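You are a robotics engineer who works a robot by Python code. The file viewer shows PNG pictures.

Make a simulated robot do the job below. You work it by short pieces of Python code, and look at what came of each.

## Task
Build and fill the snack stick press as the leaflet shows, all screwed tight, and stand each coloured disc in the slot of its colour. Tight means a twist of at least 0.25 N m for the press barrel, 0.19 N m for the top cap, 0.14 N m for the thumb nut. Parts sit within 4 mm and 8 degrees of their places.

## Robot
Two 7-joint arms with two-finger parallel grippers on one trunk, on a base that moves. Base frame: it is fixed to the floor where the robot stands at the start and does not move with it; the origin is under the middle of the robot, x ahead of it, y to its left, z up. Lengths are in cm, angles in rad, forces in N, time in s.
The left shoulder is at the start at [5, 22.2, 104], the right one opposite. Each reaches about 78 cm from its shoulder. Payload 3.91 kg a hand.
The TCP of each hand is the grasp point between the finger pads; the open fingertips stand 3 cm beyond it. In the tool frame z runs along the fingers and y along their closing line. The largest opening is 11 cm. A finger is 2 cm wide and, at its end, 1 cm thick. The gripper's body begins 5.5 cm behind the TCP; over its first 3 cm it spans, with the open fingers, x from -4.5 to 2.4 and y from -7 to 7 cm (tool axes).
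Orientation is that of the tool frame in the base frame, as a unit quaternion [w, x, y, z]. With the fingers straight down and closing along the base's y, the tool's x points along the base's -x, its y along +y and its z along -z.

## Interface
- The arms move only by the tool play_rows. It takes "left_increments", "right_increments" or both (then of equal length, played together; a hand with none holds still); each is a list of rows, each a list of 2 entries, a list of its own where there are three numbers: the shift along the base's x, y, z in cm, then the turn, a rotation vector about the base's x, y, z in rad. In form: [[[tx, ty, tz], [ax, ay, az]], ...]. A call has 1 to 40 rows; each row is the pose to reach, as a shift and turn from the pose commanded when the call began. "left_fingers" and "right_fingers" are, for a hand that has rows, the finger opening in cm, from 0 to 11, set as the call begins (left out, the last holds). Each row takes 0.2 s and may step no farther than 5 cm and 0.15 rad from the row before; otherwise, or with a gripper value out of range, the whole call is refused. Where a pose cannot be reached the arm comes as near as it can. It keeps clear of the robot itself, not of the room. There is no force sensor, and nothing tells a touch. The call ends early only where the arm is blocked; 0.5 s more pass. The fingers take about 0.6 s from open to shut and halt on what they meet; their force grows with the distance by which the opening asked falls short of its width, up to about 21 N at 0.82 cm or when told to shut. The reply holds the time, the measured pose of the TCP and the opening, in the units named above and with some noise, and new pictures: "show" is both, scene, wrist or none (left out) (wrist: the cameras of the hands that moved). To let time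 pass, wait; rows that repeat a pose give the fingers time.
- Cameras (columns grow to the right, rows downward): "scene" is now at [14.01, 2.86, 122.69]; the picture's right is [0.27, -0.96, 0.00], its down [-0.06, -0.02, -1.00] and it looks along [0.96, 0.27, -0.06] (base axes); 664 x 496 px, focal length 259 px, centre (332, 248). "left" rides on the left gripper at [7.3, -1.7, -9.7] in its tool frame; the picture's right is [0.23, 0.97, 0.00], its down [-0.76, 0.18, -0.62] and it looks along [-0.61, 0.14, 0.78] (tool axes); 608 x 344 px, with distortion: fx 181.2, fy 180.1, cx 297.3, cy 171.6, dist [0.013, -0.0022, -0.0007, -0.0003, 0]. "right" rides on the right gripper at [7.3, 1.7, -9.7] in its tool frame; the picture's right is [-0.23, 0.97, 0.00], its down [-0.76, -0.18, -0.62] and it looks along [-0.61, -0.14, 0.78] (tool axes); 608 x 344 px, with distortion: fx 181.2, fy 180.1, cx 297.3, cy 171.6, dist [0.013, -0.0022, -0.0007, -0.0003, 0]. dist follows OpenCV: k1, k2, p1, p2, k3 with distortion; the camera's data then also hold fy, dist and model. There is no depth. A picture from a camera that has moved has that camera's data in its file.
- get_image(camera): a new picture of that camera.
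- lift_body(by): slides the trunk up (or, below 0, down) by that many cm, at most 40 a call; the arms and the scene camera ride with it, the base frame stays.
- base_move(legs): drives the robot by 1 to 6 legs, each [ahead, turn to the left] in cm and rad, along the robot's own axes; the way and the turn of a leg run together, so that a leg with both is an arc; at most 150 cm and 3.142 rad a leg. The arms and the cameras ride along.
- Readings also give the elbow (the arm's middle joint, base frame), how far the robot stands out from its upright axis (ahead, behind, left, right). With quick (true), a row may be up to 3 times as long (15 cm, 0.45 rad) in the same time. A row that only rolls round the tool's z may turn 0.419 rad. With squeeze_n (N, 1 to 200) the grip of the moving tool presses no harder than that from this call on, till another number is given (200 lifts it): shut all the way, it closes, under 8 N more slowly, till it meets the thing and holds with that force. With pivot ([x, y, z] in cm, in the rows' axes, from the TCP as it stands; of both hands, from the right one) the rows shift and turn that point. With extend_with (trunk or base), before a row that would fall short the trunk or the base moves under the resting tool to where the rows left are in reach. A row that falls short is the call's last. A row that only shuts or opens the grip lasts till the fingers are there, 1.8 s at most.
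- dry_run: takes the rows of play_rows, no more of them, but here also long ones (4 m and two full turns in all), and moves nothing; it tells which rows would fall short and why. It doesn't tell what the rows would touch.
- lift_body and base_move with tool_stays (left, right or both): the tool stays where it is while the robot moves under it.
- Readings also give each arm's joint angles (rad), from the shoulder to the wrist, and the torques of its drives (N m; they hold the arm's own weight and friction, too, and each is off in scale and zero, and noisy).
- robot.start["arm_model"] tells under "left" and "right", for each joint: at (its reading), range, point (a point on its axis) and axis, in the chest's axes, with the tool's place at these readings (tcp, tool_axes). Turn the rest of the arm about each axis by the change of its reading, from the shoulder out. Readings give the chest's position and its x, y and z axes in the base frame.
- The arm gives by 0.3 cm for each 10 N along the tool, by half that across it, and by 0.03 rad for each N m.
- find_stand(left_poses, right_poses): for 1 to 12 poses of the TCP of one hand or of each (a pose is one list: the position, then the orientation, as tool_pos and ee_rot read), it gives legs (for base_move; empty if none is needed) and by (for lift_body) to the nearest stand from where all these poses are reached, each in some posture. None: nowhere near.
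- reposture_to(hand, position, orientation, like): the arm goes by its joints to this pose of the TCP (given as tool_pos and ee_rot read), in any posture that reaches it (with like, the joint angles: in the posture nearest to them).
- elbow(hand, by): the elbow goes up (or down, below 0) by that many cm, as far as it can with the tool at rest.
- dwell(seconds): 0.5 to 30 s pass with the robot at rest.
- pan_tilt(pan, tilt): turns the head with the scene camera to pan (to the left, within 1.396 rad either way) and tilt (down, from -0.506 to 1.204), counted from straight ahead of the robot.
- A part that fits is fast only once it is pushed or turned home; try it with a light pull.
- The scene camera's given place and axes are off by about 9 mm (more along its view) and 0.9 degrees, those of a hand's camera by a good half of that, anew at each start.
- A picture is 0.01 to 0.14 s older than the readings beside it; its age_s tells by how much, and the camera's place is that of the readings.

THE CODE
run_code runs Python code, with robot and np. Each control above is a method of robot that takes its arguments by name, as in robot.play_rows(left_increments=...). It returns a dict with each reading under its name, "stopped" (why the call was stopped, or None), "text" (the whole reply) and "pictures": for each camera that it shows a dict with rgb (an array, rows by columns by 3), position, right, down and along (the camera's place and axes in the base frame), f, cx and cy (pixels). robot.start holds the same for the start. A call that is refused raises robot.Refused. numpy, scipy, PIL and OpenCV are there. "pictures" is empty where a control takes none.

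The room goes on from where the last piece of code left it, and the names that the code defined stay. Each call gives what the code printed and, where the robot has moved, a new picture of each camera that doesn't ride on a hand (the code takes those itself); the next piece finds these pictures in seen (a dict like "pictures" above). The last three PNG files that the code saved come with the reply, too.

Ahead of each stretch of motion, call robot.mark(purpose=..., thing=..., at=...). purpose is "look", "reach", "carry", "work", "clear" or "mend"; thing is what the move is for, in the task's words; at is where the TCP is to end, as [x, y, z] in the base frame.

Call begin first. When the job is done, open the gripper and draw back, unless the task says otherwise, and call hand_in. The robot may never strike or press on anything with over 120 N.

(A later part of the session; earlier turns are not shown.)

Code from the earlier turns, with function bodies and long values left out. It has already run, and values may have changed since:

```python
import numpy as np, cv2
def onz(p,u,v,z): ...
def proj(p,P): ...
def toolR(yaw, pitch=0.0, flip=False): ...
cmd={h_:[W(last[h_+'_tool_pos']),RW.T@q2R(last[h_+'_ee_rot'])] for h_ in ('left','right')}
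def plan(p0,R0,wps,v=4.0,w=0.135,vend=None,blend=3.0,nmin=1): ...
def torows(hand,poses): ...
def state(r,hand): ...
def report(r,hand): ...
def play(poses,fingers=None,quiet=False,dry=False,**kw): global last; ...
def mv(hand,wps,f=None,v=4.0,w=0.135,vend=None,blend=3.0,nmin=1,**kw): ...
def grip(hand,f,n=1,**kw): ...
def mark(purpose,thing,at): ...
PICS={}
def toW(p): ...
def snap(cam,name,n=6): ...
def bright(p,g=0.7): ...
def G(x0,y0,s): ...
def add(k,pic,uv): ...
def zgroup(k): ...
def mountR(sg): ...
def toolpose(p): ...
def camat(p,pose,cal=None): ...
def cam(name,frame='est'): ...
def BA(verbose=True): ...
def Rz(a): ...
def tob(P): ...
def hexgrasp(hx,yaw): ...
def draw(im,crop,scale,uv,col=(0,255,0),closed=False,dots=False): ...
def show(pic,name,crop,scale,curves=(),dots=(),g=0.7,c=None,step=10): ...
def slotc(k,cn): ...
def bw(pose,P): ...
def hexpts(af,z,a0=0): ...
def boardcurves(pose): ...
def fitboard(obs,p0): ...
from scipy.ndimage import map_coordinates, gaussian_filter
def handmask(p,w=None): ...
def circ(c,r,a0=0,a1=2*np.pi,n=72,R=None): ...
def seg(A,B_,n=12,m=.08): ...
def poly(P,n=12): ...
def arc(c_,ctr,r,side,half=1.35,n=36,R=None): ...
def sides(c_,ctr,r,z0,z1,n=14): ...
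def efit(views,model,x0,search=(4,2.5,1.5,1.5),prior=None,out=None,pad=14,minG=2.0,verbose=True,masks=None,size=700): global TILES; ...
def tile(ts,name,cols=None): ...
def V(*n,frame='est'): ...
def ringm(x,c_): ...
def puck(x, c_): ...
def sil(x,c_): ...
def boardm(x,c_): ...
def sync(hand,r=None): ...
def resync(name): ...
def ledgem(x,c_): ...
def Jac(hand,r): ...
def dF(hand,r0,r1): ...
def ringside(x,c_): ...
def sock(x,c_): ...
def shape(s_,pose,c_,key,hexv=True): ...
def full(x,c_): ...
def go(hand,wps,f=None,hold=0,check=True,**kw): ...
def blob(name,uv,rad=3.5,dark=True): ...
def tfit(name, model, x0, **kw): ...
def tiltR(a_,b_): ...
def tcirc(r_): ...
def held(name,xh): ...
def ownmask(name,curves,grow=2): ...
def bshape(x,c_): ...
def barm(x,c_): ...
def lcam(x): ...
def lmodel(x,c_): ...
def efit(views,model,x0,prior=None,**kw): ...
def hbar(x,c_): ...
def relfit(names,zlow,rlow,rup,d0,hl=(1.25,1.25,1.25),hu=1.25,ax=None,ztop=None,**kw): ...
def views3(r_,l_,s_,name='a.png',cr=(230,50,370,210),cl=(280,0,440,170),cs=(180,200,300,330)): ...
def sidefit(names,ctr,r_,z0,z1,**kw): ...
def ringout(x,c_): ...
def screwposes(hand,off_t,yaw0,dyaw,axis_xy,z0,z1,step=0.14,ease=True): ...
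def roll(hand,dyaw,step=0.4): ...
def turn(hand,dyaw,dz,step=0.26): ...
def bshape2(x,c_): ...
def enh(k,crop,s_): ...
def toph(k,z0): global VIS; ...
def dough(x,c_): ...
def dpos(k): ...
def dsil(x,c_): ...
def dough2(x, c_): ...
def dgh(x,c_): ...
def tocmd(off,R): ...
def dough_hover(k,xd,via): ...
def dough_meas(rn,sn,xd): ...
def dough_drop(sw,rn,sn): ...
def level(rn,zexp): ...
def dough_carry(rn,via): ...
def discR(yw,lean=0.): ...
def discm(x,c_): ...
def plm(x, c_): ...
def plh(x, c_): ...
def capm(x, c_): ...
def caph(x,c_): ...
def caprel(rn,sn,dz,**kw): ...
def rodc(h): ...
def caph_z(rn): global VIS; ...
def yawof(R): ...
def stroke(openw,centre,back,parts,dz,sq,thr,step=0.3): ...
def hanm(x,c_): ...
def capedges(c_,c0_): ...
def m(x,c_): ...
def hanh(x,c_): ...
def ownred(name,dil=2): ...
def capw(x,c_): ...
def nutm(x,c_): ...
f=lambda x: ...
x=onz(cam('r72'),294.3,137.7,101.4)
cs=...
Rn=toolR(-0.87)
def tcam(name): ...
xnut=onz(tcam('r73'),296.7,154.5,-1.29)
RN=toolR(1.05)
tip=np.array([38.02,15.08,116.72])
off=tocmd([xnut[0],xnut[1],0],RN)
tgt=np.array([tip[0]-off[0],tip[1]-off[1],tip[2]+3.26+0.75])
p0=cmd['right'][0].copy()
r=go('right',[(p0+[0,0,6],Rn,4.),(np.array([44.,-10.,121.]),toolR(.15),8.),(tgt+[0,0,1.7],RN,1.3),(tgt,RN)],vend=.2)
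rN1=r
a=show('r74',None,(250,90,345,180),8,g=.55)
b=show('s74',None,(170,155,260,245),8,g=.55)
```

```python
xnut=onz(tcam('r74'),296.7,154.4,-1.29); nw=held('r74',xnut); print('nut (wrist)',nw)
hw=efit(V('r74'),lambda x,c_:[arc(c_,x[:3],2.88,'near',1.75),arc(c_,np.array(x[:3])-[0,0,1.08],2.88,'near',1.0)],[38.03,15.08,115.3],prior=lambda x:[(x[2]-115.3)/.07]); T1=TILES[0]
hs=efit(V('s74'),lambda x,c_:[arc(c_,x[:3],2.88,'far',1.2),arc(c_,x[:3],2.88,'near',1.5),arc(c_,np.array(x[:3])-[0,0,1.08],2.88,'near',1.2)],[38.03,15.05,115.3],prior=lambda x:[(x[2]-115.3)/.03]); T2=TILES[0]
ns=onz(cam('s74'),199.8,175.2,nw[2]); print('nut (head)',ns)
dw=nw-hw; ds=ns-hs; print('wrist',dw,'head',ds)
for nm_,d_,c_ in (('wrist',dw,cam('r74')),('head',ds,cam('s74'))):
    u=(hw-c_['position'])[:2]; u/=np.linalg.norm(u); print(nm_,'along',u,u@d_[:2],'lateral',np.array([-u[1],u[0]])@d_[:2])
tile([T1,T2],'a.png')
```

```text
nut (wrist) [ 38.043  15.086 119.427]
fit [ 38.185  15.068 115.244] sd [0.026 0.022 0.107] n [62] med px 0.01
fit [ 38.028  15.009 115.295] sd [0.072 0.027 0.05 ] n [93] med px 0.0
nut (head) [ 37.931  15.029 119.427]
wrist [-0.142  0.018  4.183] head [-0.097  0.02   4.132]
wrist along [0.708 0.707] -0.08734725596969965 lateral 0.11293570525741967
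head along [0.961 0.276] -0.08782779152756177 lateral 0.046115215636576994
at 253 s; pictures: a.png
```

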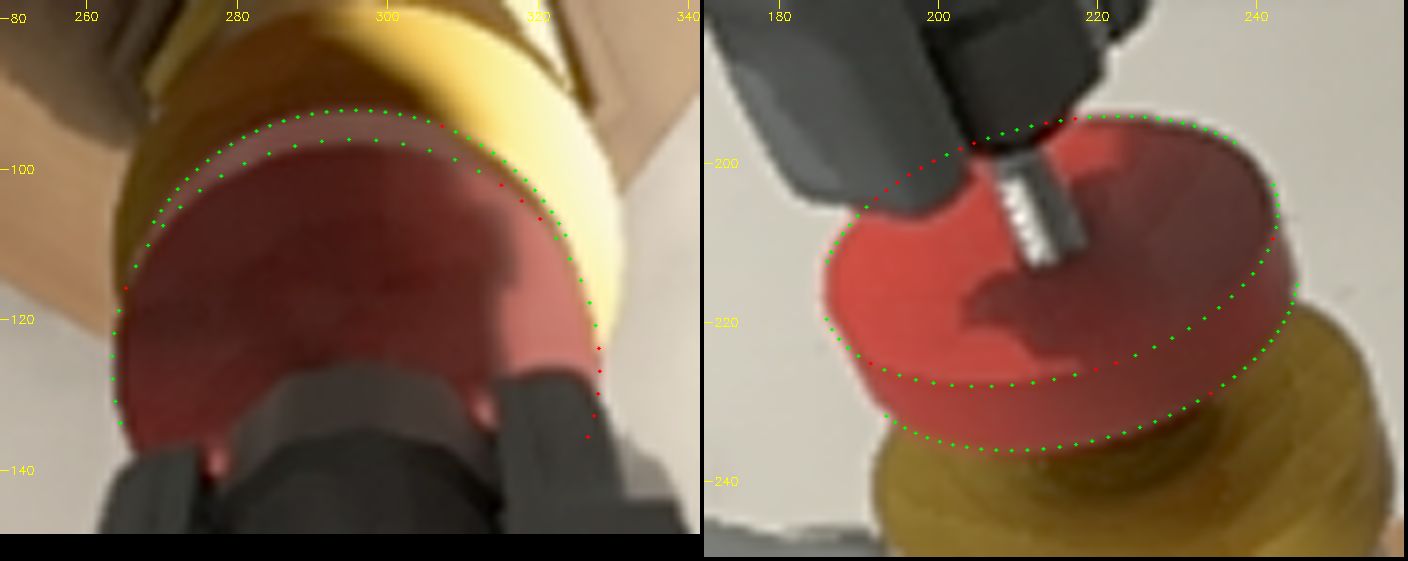

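```python
p0=cmd['right'][0].copy(); p1=p0+[.12,-.02,0]
r=go('right',[(p1+[0,0,-.4],RN,.2),(np.array([p1[0],p1[1],119.55]),RN)],v=.45)
dF('right',rN1,r); rN2=r
snap('scene','s75'); snap('right','r75')
a=show('r75',None,(250,90,345,180),8,g=.55); b=show('s75',None,(170,155,260,245),8,g=.55); tile([a,b],'a.png')
```

```text
right t=254.8 pos [ 37.969  15.141 119.57 ] err [-0.193  0.005  0.02 ] rerr(mrad) [-1. -3.  4.] grip 2.85 elbow [ 32.956 -12.568 133.44 ] 
   q [1.925, 0.117, -1.47, 1.515, -1.225, 1.726, -2.737] tau [11.21, 2.6, 4.8, -2.26, -0.3, 0.12, -0.03] chest z 122.9 
   force by hand (N) [ 1.  -0.8 -0.8] torque [-0.04 -0.05  0.02]
at 255 s; pictures: scene, a.png
```

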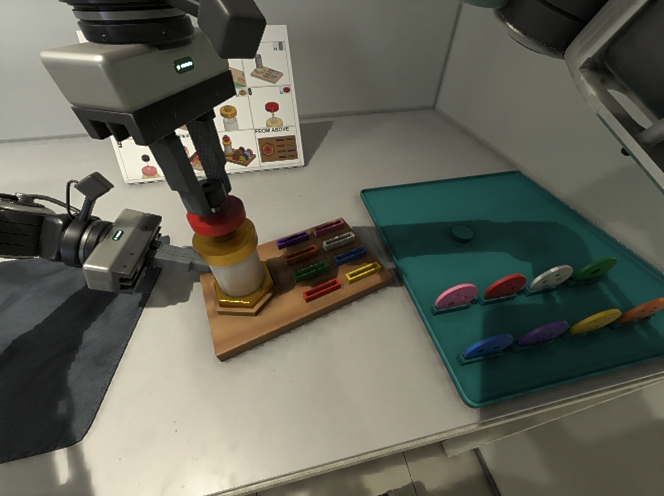

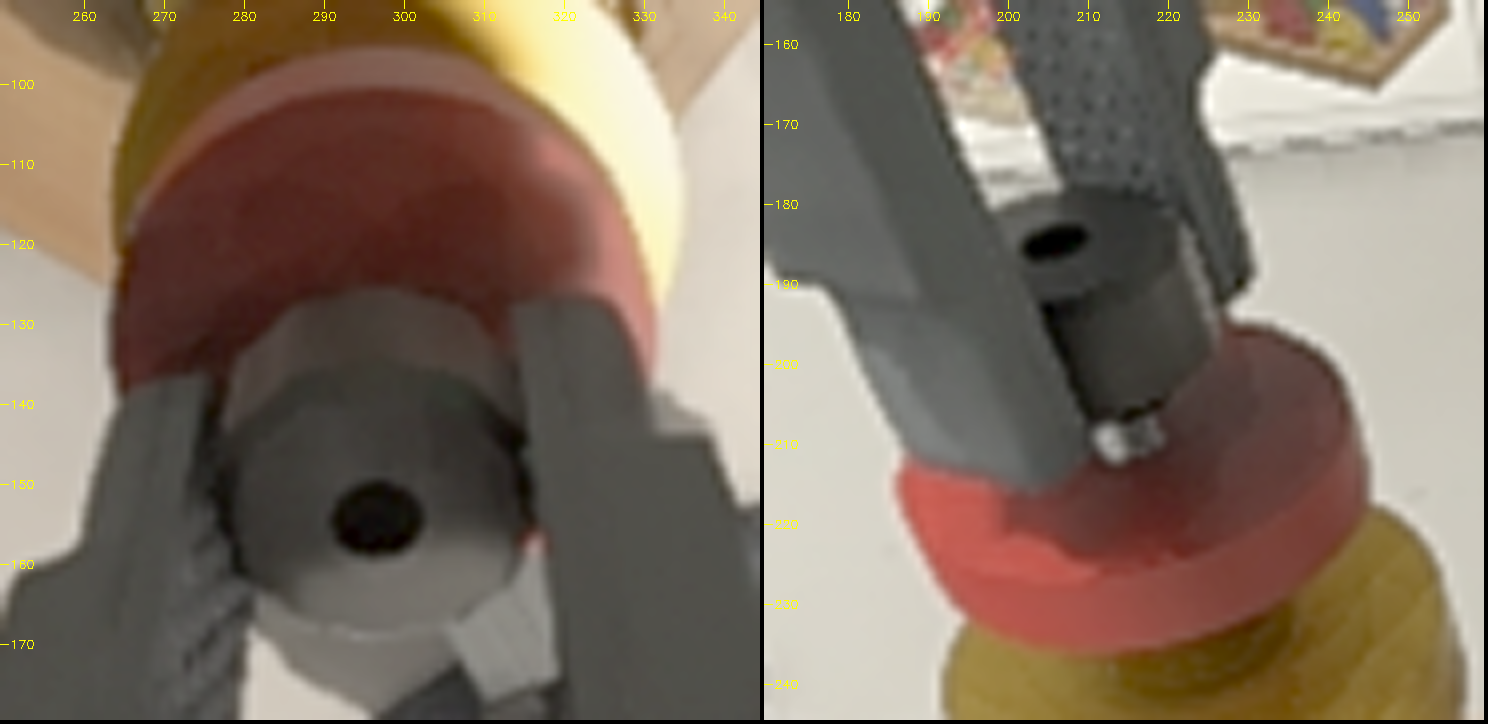

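```python
p1=cmd['right'][0].copy()
r=go('right',[(np.array([p1[0]-.04,p1[1],119.0]),RN)],v=.45)
dF('right',rN1,r); rN3=r
snap('scene','s76'); snap('right','r76')
a=show('r76',None,(250,90,345,180),8,g=.55); b=show('s76',None,(170,155,260,245),8,g=.55); tile([a,b],'a.png')
```

```text
right t=255.5 pos [ 37.842  15.226 119.21 ] err [-0.281  0.09   0.21 ] rerr(mrad) [ 1. -2.  4.] grip 2.85 elbow [ 33.048 -12.843 133.4  ] 
   q [1.918, 0.12, -1.473, 1.522, -1.229, 1.719, -2.735] tau [10.26, 2.97, 3.85, -2.09, -0.68, 0.24, 0.04] chest z 122.9 
   force by hand (N) [ 2.  -1.7 -3.7] torque [-0.03 -0.19 -0.04]
at 256 s; pictures: scene, a.png
```

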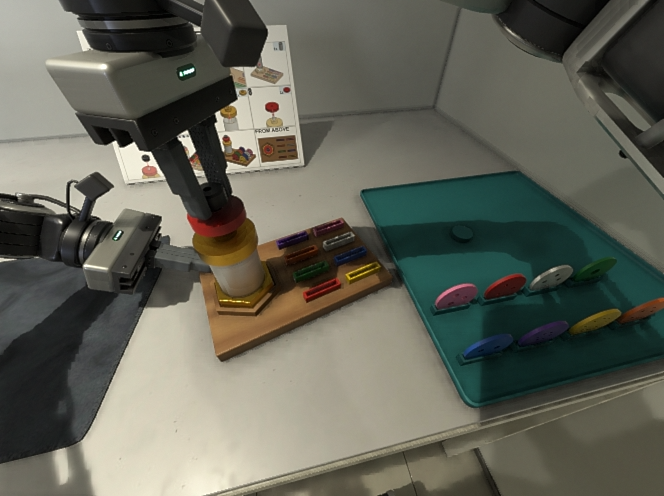

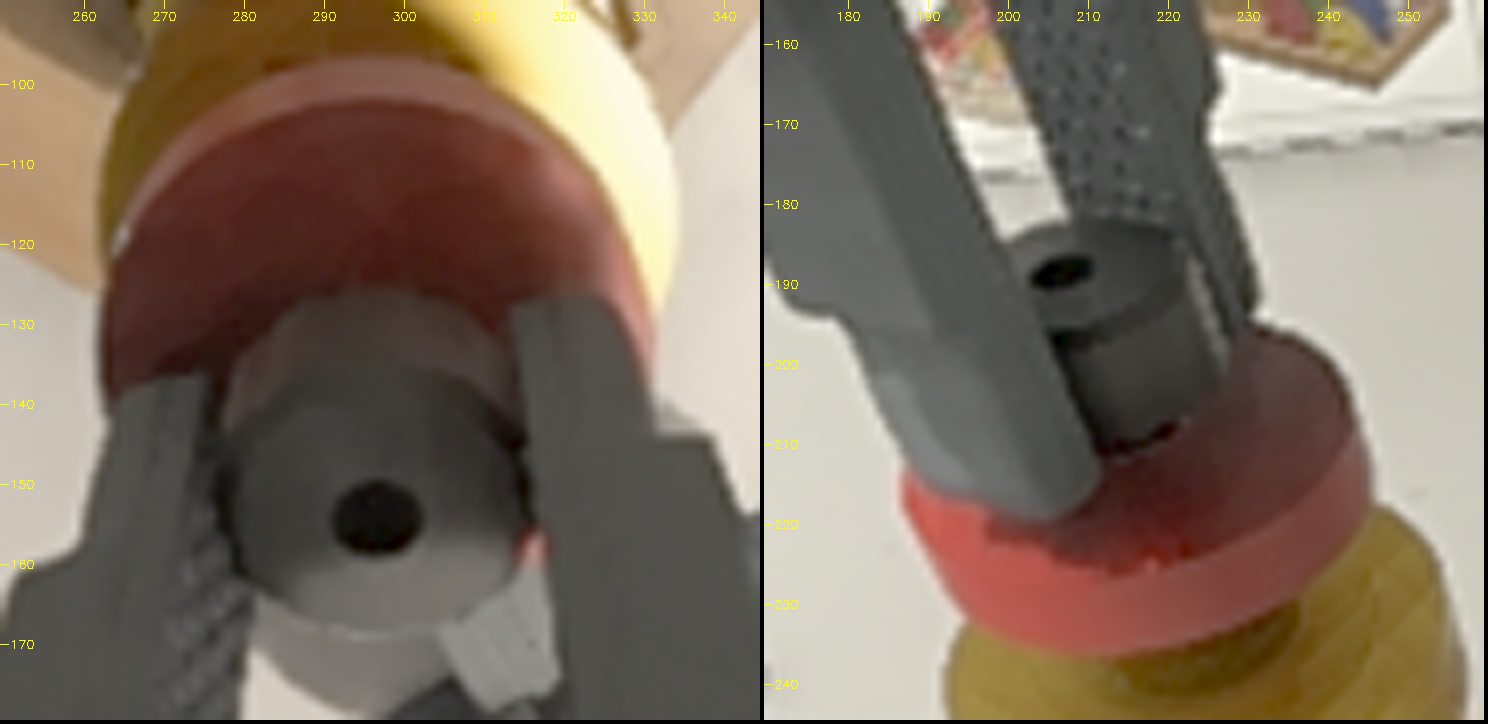

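```python
mark('work','thumb nut',[38.0,15.1,118.6])
def turnto(hand,dyaw,pnew,step=0.28):
    p,R=cmd[hand]; n=int(np.ceil((abs(dyaw)-.24)/step)); e=np.r_[.12,np.full(n,(abs(dyaw)-.24)/n),.12]; a_=np.cumsum(e)*np.sign(dyaw)
    return [(np.array(pnew,float),Rz(x_)@R) for x_ in a_]
r=play({'right':turnto('right',-2.8,[38.0,15.12,118.9])}); dF('right',rN1,r)
snap('scene','s77'); snap('right','r77')
if r['right_joint torques'][6]<.12:
    r=play({'right':turnto('right',-2.75,[38.0,15.12,118.82])}); dF('right',rN1,r)
snap('scene','s78'); snap('right','r78')
a=show('r77',None,(250,90,345,180),7,g=.55); b=show('s77',None,(170,160,260,250),7,g=.55)
c=show('r78',None,(250,90,345,180),7,g=.55); d=show('s78',None,(170,160,260,250),7,g=.55); tile([a,b,c,d],'a.png',2)
```

```text
right t=258.3 pos [ 37.938  15.013 119.09 ] err [-0.062 -0.107  0.19 ] rerr(mrad) [-4. -2.  4.] grip 2.85 elbow [ 29.312 -12.123 140.3  ] 
   q [2.213, 0.096, -1.827, 1.524, -0.92, 1.456, -0.077] tau [9.44, 1.58, 2.8, -3.29, -0.13, -0.22, 0.04] chest z 122.82 
   force by hand (N) [ 4.6  1.  -5.2] torque [-0.05  0.64 -0.07]
right t=260.9 pos [ 38.012  15.113 119.1  ] err [ 0.012 -0.007  0.28 ] rerr(mrad) [ 7. -2.  5.] grip 2.85 elbow [ 22.719  -7.669 146.77 ] 
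   q [2.553, -0.072, -2.246, 1.527, -0.435, 1.201, 2.361] tau [8.14, 4.17, 0.75, -3.76, -0.36, -0.09, 0.03] chest z 122.79 
   force by hand (N) [ 9.3 -4.4 -3.6] torque [ 0.6   1.24 -0.08]
at 261 s; pictures: scene, a.png
```

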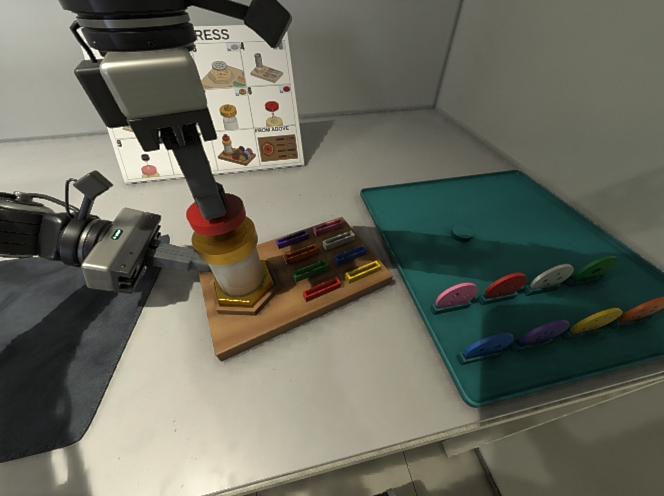

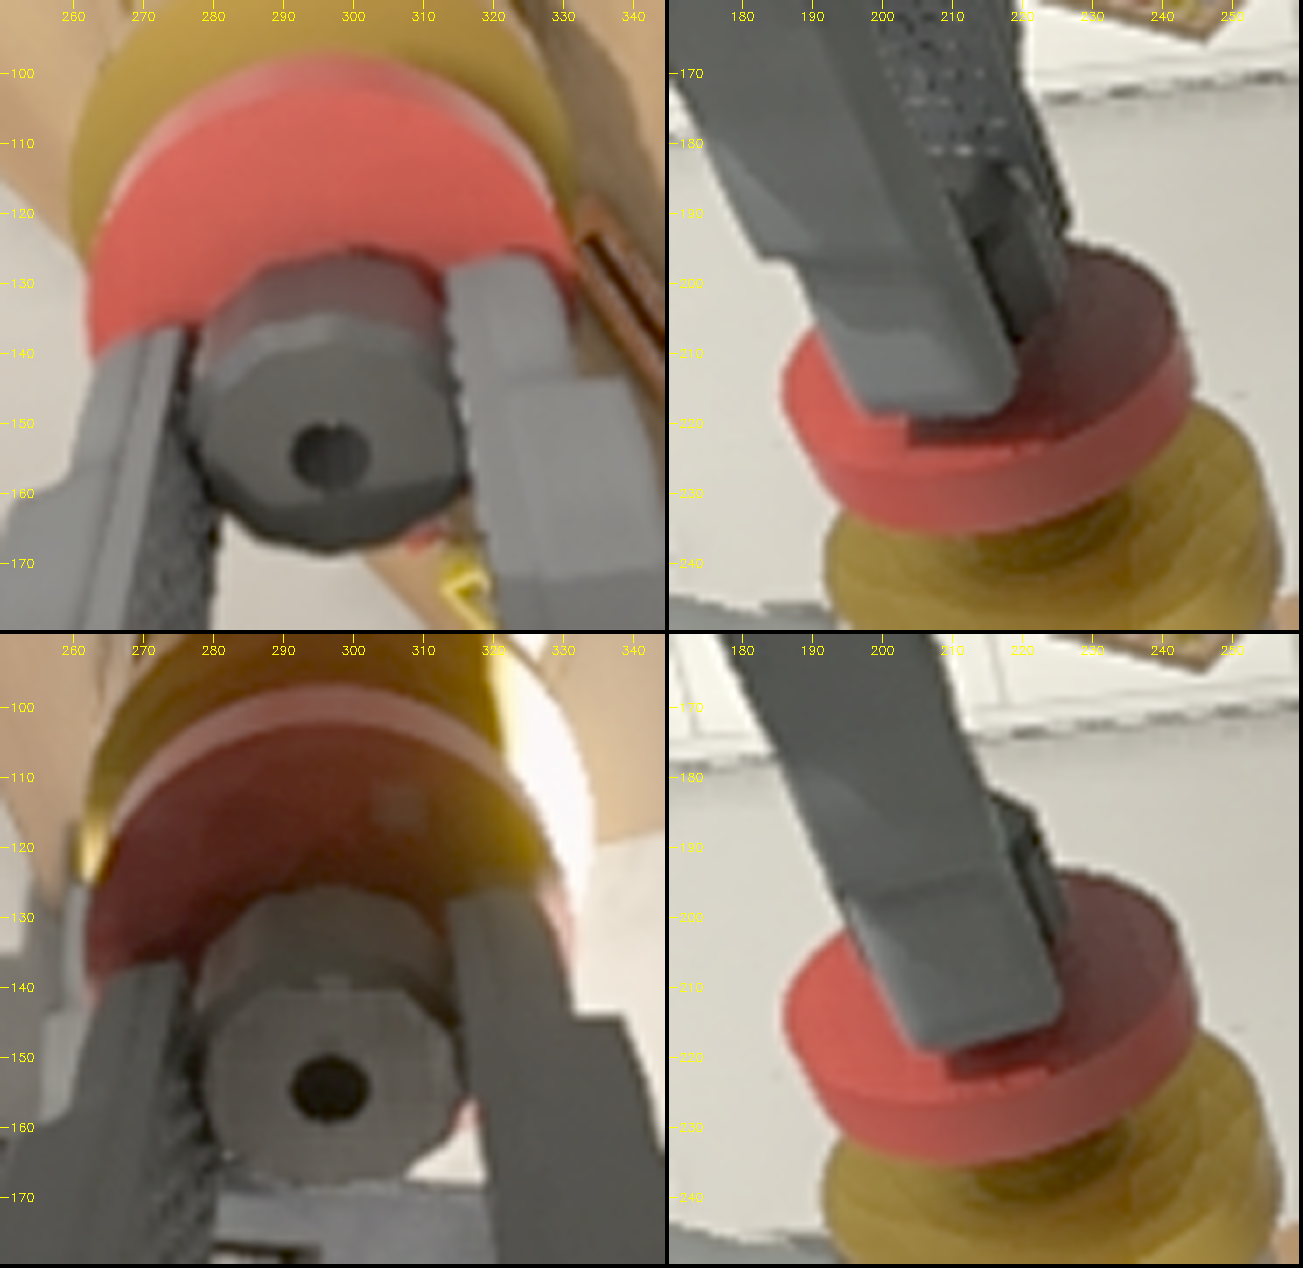

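```python
def gapfit(k):
    ho=efit([(k,tcam(k))],lambda x,c_:[circ(x[:3],.42,n=24)],[.077,.018,-1.29],prior=lambda x:[(x[2]+1.29)/.01],verbose=False,search=(2,1.5,1))
    hf=efit([(k,tcam(k))],lambda x,c_:[arc(c_,x[:3],2.88,'near',1.6),arc(c_,np.array(x[:3])-[0,0,1.08],2.88,'near',1.0)],[.077,.018,-3.9],prior=lambda x:[(x[0]-ho[0])/.01,(x[1]-ho[1])/.03],verbose=False)
    hf2=efit([(k,tcam(k))],lambda x,c_:[arc(c_,x[:3],2.88,'near',1.6),arc(c_,np.array(x[:3])-[0,0,1.08],2.88,'near',1.0)],hf,verbose=False)
    print(k,'hole',ho,'handle',hf,'free',hf2,'gap',round(-3.26-hf[2],3)); return TILES[0]
tile([gapfit(k) for k in ('r75','r76','r77','r78')],'a.png',2)
```

```text
r75 hole [ 0.067  0.022 -1.291] handle [ 0.059 -0.016 -4.268] free [ 0.039 -0.014 -4.342] gap 1.008
r76 hole [ 0.071  0.021 -1.291] handle [ 0.069  0.061 -3.956] free [ 0.046  0.069 -4.047] gap 0.696
r77 hole [ 0.052  0.023 -1.291] handle [ 0.059  0.012 -3.875] free [ 0.112 -0.001 -3.679] gap 0.615
r78 hole [ 0.062  0.025 -1.291] handle [ 0.062  0.045 -3.956] free [ 0.058  0.049 -3.973] gap 0.696
at 261 s; pictures: a.png
```

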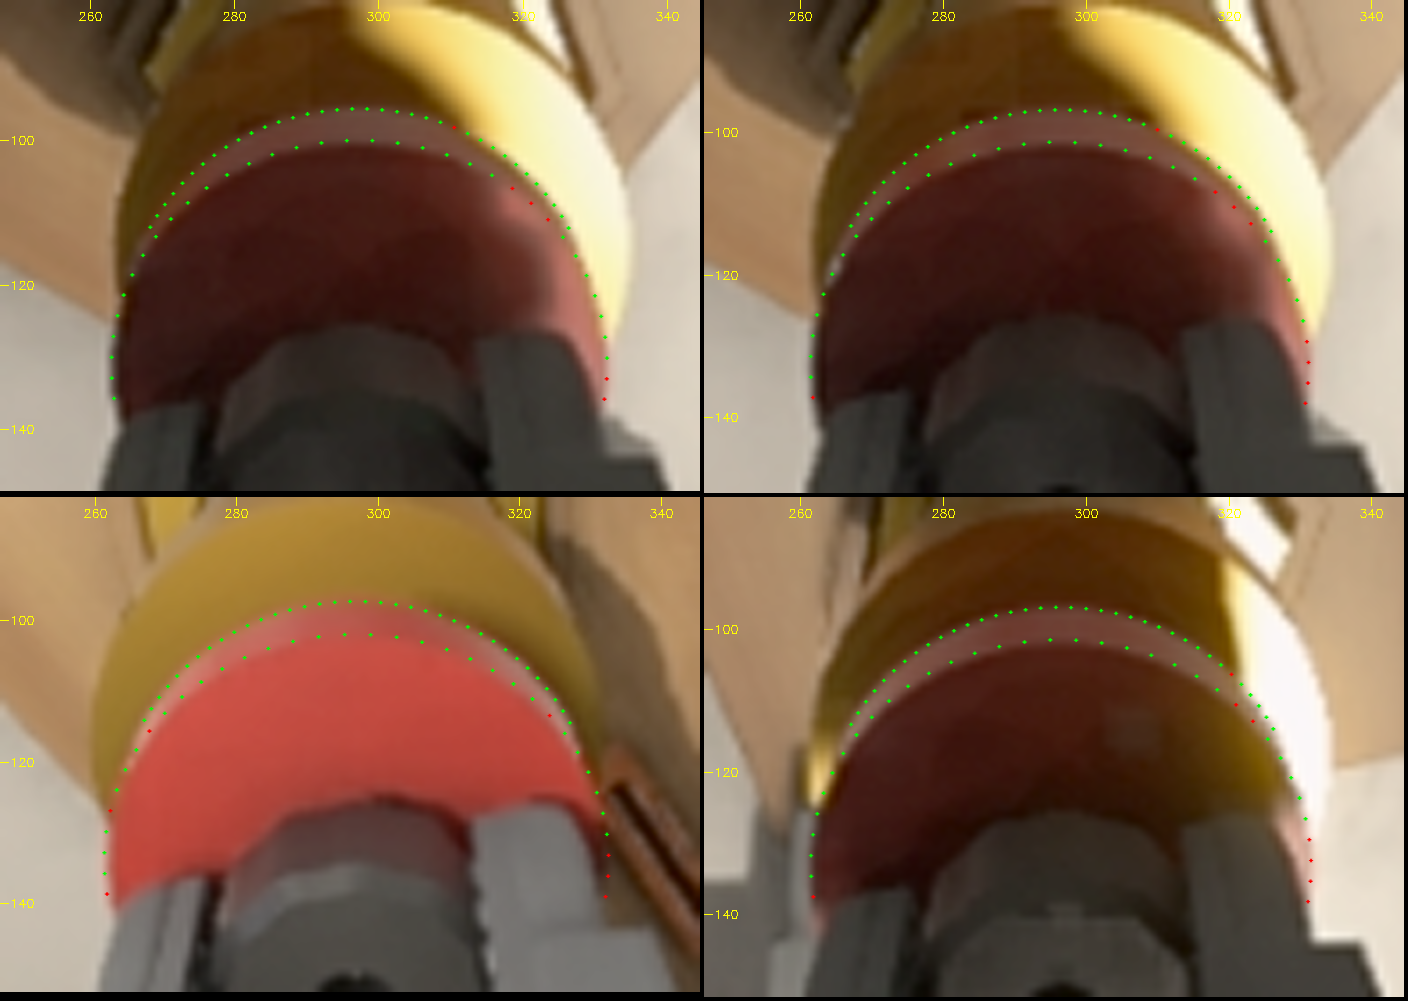

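```python
p,R=cmd['right']
c0=np.array([38.0,15.12,119.2])
play({'right':[(c0,R)]*2},{'right':4.3},quiet=True)
r=play({'right':roll('right',5.236)})
snap('scene','s79'); snap('right','r79')
rN4=grip('right',0,squeeze_n=200)
snap('right','r80')
p,R=cmd['right']
r=play({'right':[(p-[0,0,.3],R),(p-[0,0,.55],R)]}); dF('right',rN4,r)
r=play({'right':turnto('right',-2.62,p-[0,0,.63])}); snap('right','r81')
if r['right_joint torques'][6]<.12:
    r=play({'right':turnto('right',-2.62,p-[0,0,.70])})
snap('scene','s82'); snap('right','r82')
def gapfit(k,z0=-3.9):
    hf=efit([(k,tcam(k))],lambda x,c_:[arc(c_,x[:3],2.88,'near',1.6),arc(c_,np.array(x[:3])-[0,0,1.08],2.88,'near',1.0)],[.06,.018,z0],prior=lambda x:[(x[0]-.06)/.01],verbose=False); T=TILES[0]
    # nut hole along its ray, placed on the handle's axis
    im=PICS[k]['rgb'].astype(float).sum(2); ho=efit([(k,tcam(k))],lambda x,c_:[circ(x[:3],.42,n=24)],[.06,.018,-1.35],prior=lambda x:[(x[0]-.06)/.005],verbose=False,search=(3,2,1.5,1))
    print(k,'hole',ho,'handle',hf,'gap',round(ho[2]-1.97-hf[2],3),'tcp',cam(k)['tool'][0]); return show(k,None,(250,90,345,180),6,g=.55,curves=[circ(ho,.42)[0],circ(hf,2.88)[0]])
tile([gapfit(k) for k in ('r76','r78','r79','r80','r81','r82')],'a.png',3)
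```

```text
right t=264.8 pos [ 37.945  14.978 119.27 ] err [-0.055 -0.142  0.07 ] rerr(mrad) [ 0. -2.  4.] grip 4.33 elbow [ 33.727 -12.69  133.03 ] 
   q [1.899, 0.12, -1.445, 1.525, -1.25, 1.742, -2.414] tau [11.52, 1.85, 5.28, -1.85, 0.06, -0.05, -0.03] chest z 122.77 
right t=265.3 pos [ 38.006  15.126 119.38 ] err [0.006 0.006 0.18 ] rerr(mrad) [ 2. -2.  1.] grip 2.83 elbow [ 33.727 -12.69  133.03 ] 
   q [1.899, 0.12, -1.445, 1.524, -1.25, 1.74, -2.41] tau [10.79, 2.23, 4.81, -1.99, -0.19, 0.01, 0.03] chest z 122.77 
right t=265.9 pos [ 37.989  15.111 119.33 ] err [-0.011 -0.009  0.68 ] rerr(mrad) [ 5. -5.  1.] grip 2.83 elbow [ 33.564 -12.666 132.6  ] 
   q [1.897, 0.122, -1.445, 1.525, -1.253, 1.738, -2.409] tau [7.66, 0.17, 1.81, -1.46, -0.28, -0.21, -0.06] chest z 122.84 
   force by hand (N) [  0.9   2.4 -10.2] torque [-0.22  0.03  0.09]
right t=268.7 pos [ 38.011  15.059 119.16 ] err [ 0.011 -0.061  0.59 ] rerr(mrad) [5. 3. 5.] grip 2.83 elbow [ 29.904 -12.603 139.28 ] 
   q [2.157, 0.112, -1.759, 1.524, -0.977, 1.499, 0.089] tau [7.79, 1.43, 1.6, -1.53, -0.24, -0.32, 0.04] chest z 122.82 
right t=271.3 pos [ 38.015  15.252 119.03 ] err [0.015 0.132 0.53 ] rerr(mrad) [ 2. -6.  4.] grip 2.83 elbow [ 23.115  -8.178 146.21 ] 
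   q [2.522, -0.052, -2.21, 1.525, -0.49, 1.216, 2.402] tau [5.77, 2.34, 0.2, -1.65, -0.28, -0.19, 0.05] chest z 122.83 
r76 hole [ 0.06   0.025 -1.313] handle [ 0.058  0.067 -4.001] gap 0.718 tcp [ 37.958  15.223 119.18 ]
r78 hole [ 0.06   0.026 -1.298] handle [ 0.06   0.049 -3.967] gap 0.699 tcp [ 37.983  15.18  119.124]
r79 hole [ 0.06  -0.041 -1.256] handle [ 0.053 -0.014 -3.588] gap 0.362 tcp [ 37.98   14.983 119.202]
r80 hole [ 0.06   0.017 -1.307] handle [ 0.052  0.004 -3.741] gap 0.464 tcp [ 37.985  15.086 119.293]
r81 hole [ 0.06  -0.002 -1.263] handle [ 0.06  -0.017 -3.619] gap 0.386 tcp [ 38.031  15.107 119.202]
r82 hole [ 0.06   0.009 -1.31 ] handle [ 0.054 -0.015 -3.653] gap 0.373 tcp [ 37.976  15.207 118.977]
at 271 s; pictures: scene, a.png
```

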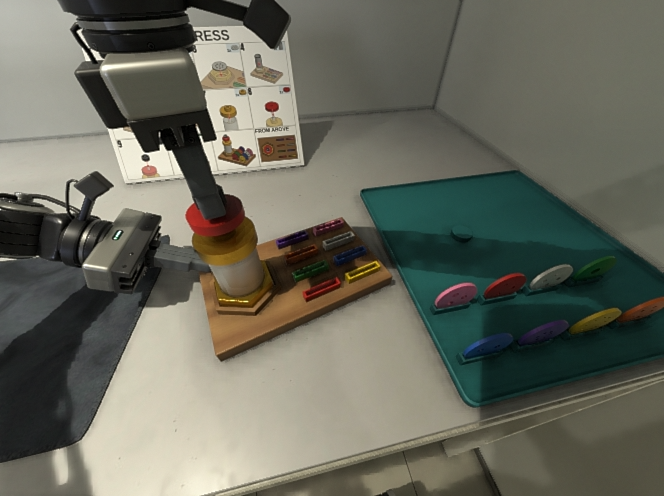

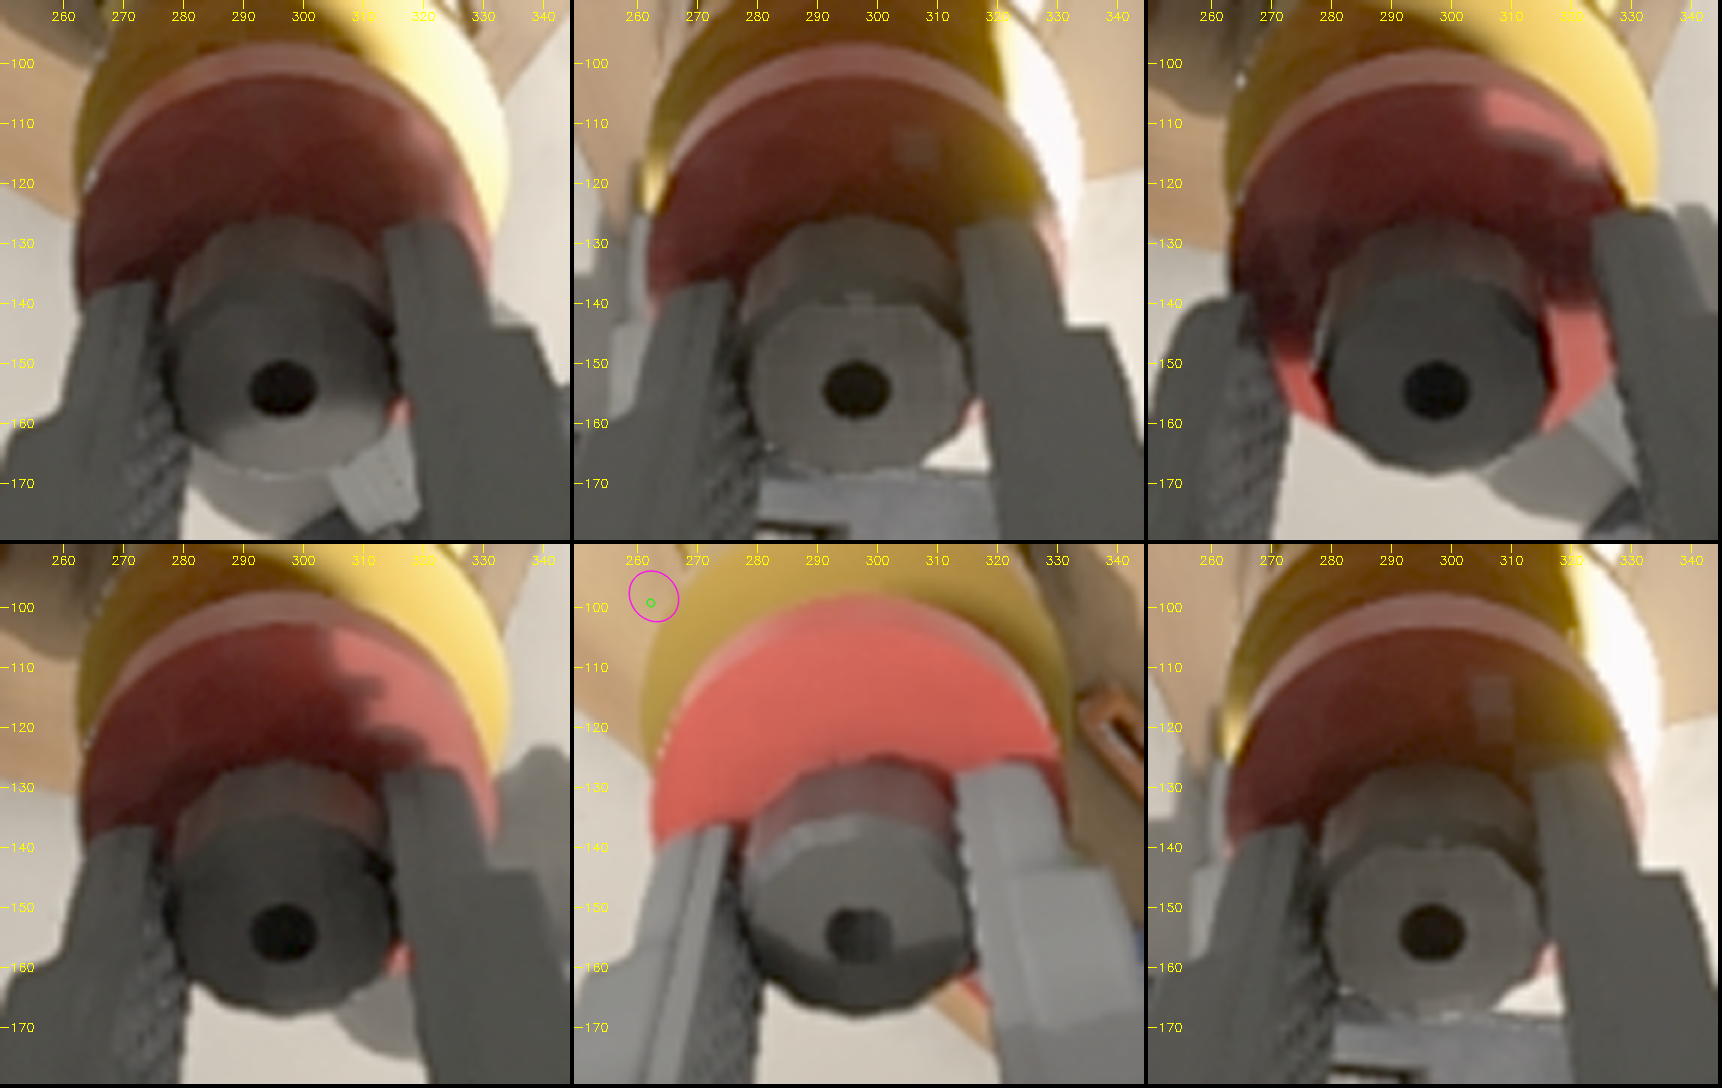

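```python
p,R=cmd['right']
c0=np.array([38.0,15.12,119.1])
play({'right':[(c0,R)]*2},{'right':4.3},quiet=True)
r=play({'right':roll('right',5.236)})
snap('scene','s83'); snap('right','r83')
def headgap(k):
    c_=cam(k)
    hs=efit(V(k),lambda x,c_:[arc(c_,x[:3],2.88,'near',1.4),arc(c_,np.array(x[:3])-[0,0,1.08],2.88,'near',1.2)],[38.03,15.05,115.3],prior=lambda x:[(x[0]-38.02)/.01],verbose=False)
    cp=efit(V(k),lambda x,c_:[arc(c_,x[:3],3.478,'near',1.4),arc(c_,np.array(x[:3])-[0,0,1.61],3.478,'near',1.1)],[37.95,15.06,111.98],prior=lambda x:[(x[0]-37.95)/.01],verbose=False)
    im=PICS[k]['rgb'].astype(float).sum(2); sub=gaussian_filter(im,(1,1.5))[180:200,200:216]; v,u=np.unravel_index(sub.argmin(),sub.shape); u+=200; v+=180
    z0=min(np.linspace(116.5,118.5,41),key=lambda z:np.linalg.norm(proj(c_,np.array([[hs[0],hs[1],z]]))[0]-[u,v]))
    ho=efit(V(k),lambda x,c_:[circ(x[:3],.42,n=24)],[hs[0],hs[1],z0],prior=lambda x:[(x[0]-hs[0])/.002],verbose=False,search=(2,1.5,1))
    print(k,'cap',cp,'handle',hs,'hole',ho,'gap',round(ho[2]-1.97-hs[2],3))
    return show(k,None,(180,170,250,245),8,g=.5,curves=[circ(ho,.42)[0],circ(hs,2.88)[0]])
tile([headgap(k) for k in ('s76','s79','s83')],'a.png',3)
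```

```text
right t=275.2 pos [ 38.063  15.081 119.16 ] err [ 0.063 -0.039  0.06 ] rerr(mrad) [-2.  2.  6.] grip 4.35 elbow [ 33.535 -12.816 132.62 ] 
   q [1.895, 0.117, -1.45, 1.524, -1.251, 1.74, -2.412] tau [11.77, 1.11, 5.3, -2.4, 0.02, 0.07, 0.02] chest z 122.93 
s76 cap [ 37.949  15.024 112.009] handle [ 38.02   14.959 115.257] hole [ 38.02   14.931 117.894] gap 0.668
s79 cap [ 37.95   15.049 111.995] handle [ 38.02   14.987 115.338] hole [ 38.02   15.005 117.819] gap 0.51
s83 cap [ 37.95   15.036 112.01 ] handle [ 38.02   15.032 115.328] hole [ 38.02   15.034 117.72 ] gap 0.421
at 275 s; pictures: scene, a.png
```

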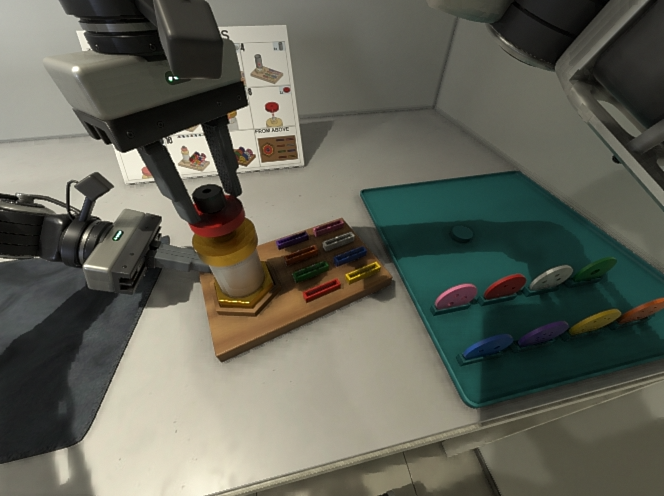

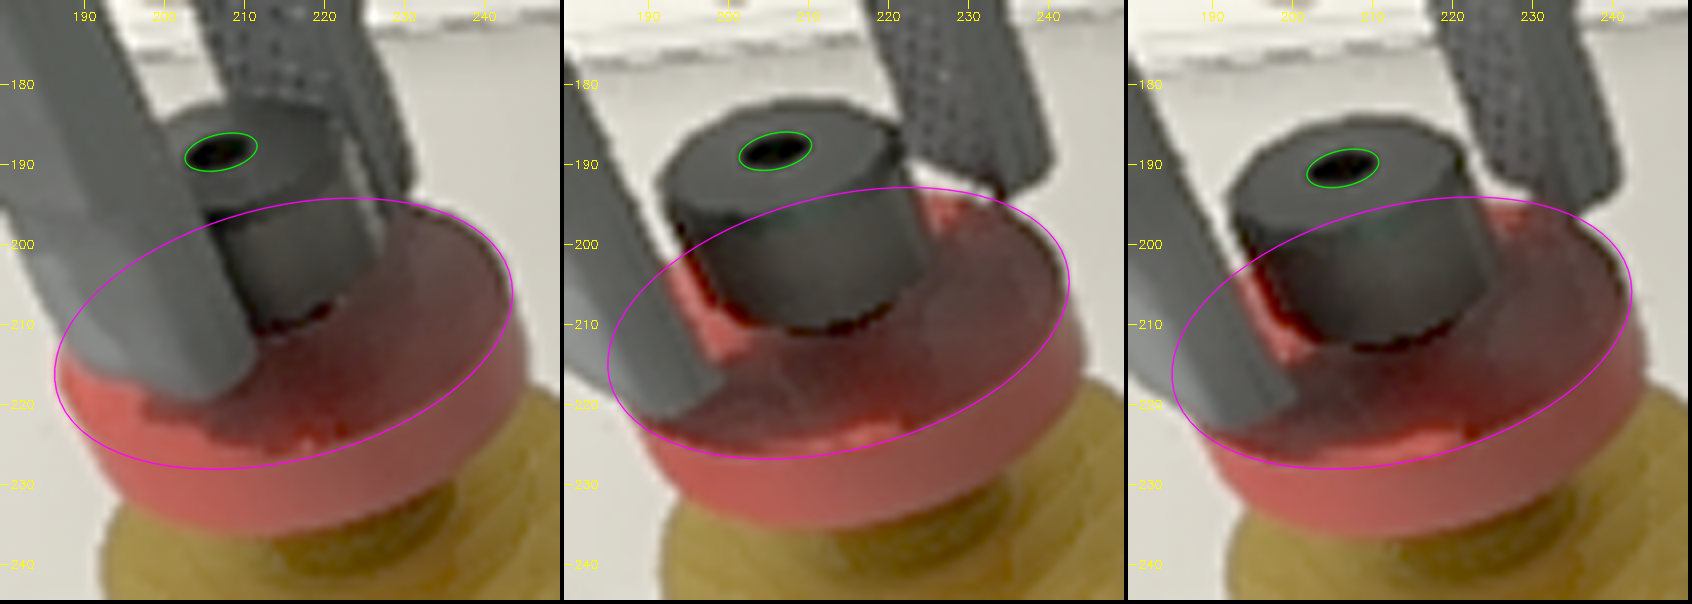

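```python
def nstroke(parts,push=.4,drop=.13,thr=.12):
    global rN4
    rN4=grip('right',0,squeeze_n=200,quiet=True); p,R=cmd['right']; p=p.copy(); s_=0
    for a_ in parts:
        s_+=a_
        r=play({'right':turnto('right',-a_,p-[0,0,push+drop*s_/5.24])})
        if r['right_joint torques'][6]>thr: return True
    return False
def nback(z,back=5.236):
    p,R=cmd['right']; play({'right':[(np.array([38.0,15.1,z]),R)]*2},{'right':4.3},quiet=True)
    return play({'right':roll('right',back)},quiet=True)
t=nstroke([2.62,2.62])
if not t:
    nback(119.0); snap('scene','s84'); snap('right','r84')
    tile([headgap(k) for k in ('s83','s84')],'a.png',3)
```

```text
right t=278.4 pos [ 37.797  15.168 119.1  ] err [-0.203  0.048  0.465] rerr(mrad) [5. 4. 6.] grip 2.83 elbow [ 30.4   -12.396 138.5  ] 
   q [2.14, 0.113, -1.744, 1.524, -0.995, 1.506, 0.098] tau [9.29, 1.41, 2.47, -2.65, -0.18, 0.18, 0.04] chest z 122.83 
right t=281.0 pos [ 37.822  15.125 119.06 ] err [-0.178  0.005  0.49 ] rerr(mrad) [ 4. -2.  1.] grip 2.83 elbow [ 23.918  -8.831 145.63 ] 
   q [2.503, -0.038, -2.189, 1.525, -0.517, 1.227, 2.428] tau [7.48, 2.68, 1.13, -3.63, -0.12, -0.13, 0.03] chest z 122.71 
s83 cap [ 37.95   15.036 112.01 ] handle [ 38.02   15.032 115.328] hole [ 38.02   15.034 117.72 ] gap 0.421
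s84 cap [ 37.949  15.043 111.997] handle [ 38.019  15.083 115.268] hole [ 38.019  15.074 117.595] gap 0.357
at 285 s; pictures: scene, a.png
```

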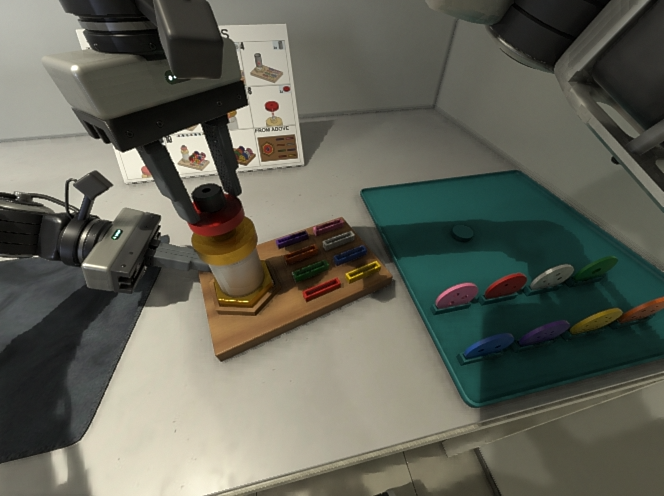

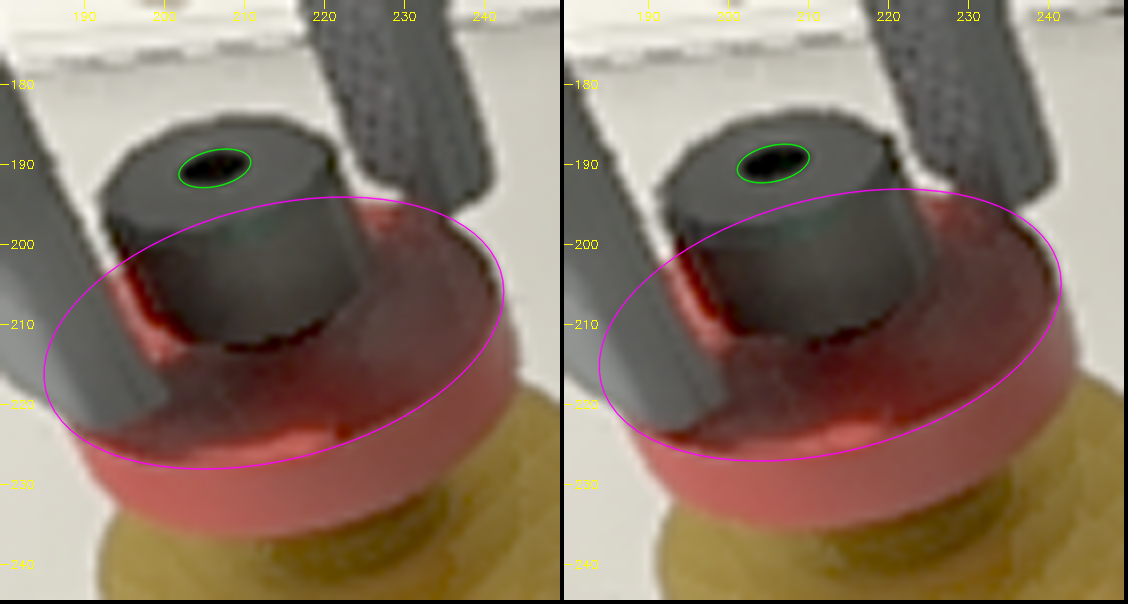

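```python
snap('right','r84',n=24); snap('scene','s84',n=24)
def enh(k,crop,sc):
    x0,y0,x1,y1=crop; im=PICS[k]['rgb'][y0:y1,x0:x1].astype(float).sum(2); l=np.log(im+10); d=gaussian_filter(l,.5)-gaussian_filter(l,2.5)
    o=np.clip(128+d*1500,0,255).astype(np.uint8); return np.repeat(cv2.resize(o,None,fx=sc,fy=sc,interpolation=cv2.INTER_CUBIC)[...,None],3,2)
tile([enh(k,(255,90,340,175),7) for k in ('r79','r83','r84')]+[enh(k,(175,175,260,250),7) for k in ('s79','s83','s84')],'a.png',3)
tile([show(k,None,(255,90,340,175),7,g=.45) for k in ('r79','r83','r84')],'b.png')
for k in ('r79','r83','r84'): gapfit(k)
headgap('s84');
```

```text
r79 hole [ 0.06  -0.041 -1.256] handle [ 0.053 -0.014 -3.588] gap 0.362 tcp [ 37.98   14.983 119.202]
r83 hole [ 0.06  -0.096 -1.232] handle [ 0.054 -0.094 -3.497] gap 0.295 tcp [ 38.079  15.076 119.104]
r84 hole [ 0.06  -0.103 -1.216] handle [ 0.053 -0.119 -3.429] gap 0.243 tcp [ 38.011  15.147 118.953]
s84 cap [ 37.949  15.045 111.997] handle [ 38.019  15.079 115.272] hole [ 38.019  15.075 117.595] gap 0.353
at 285 s; pictures: a.png, b.png
```

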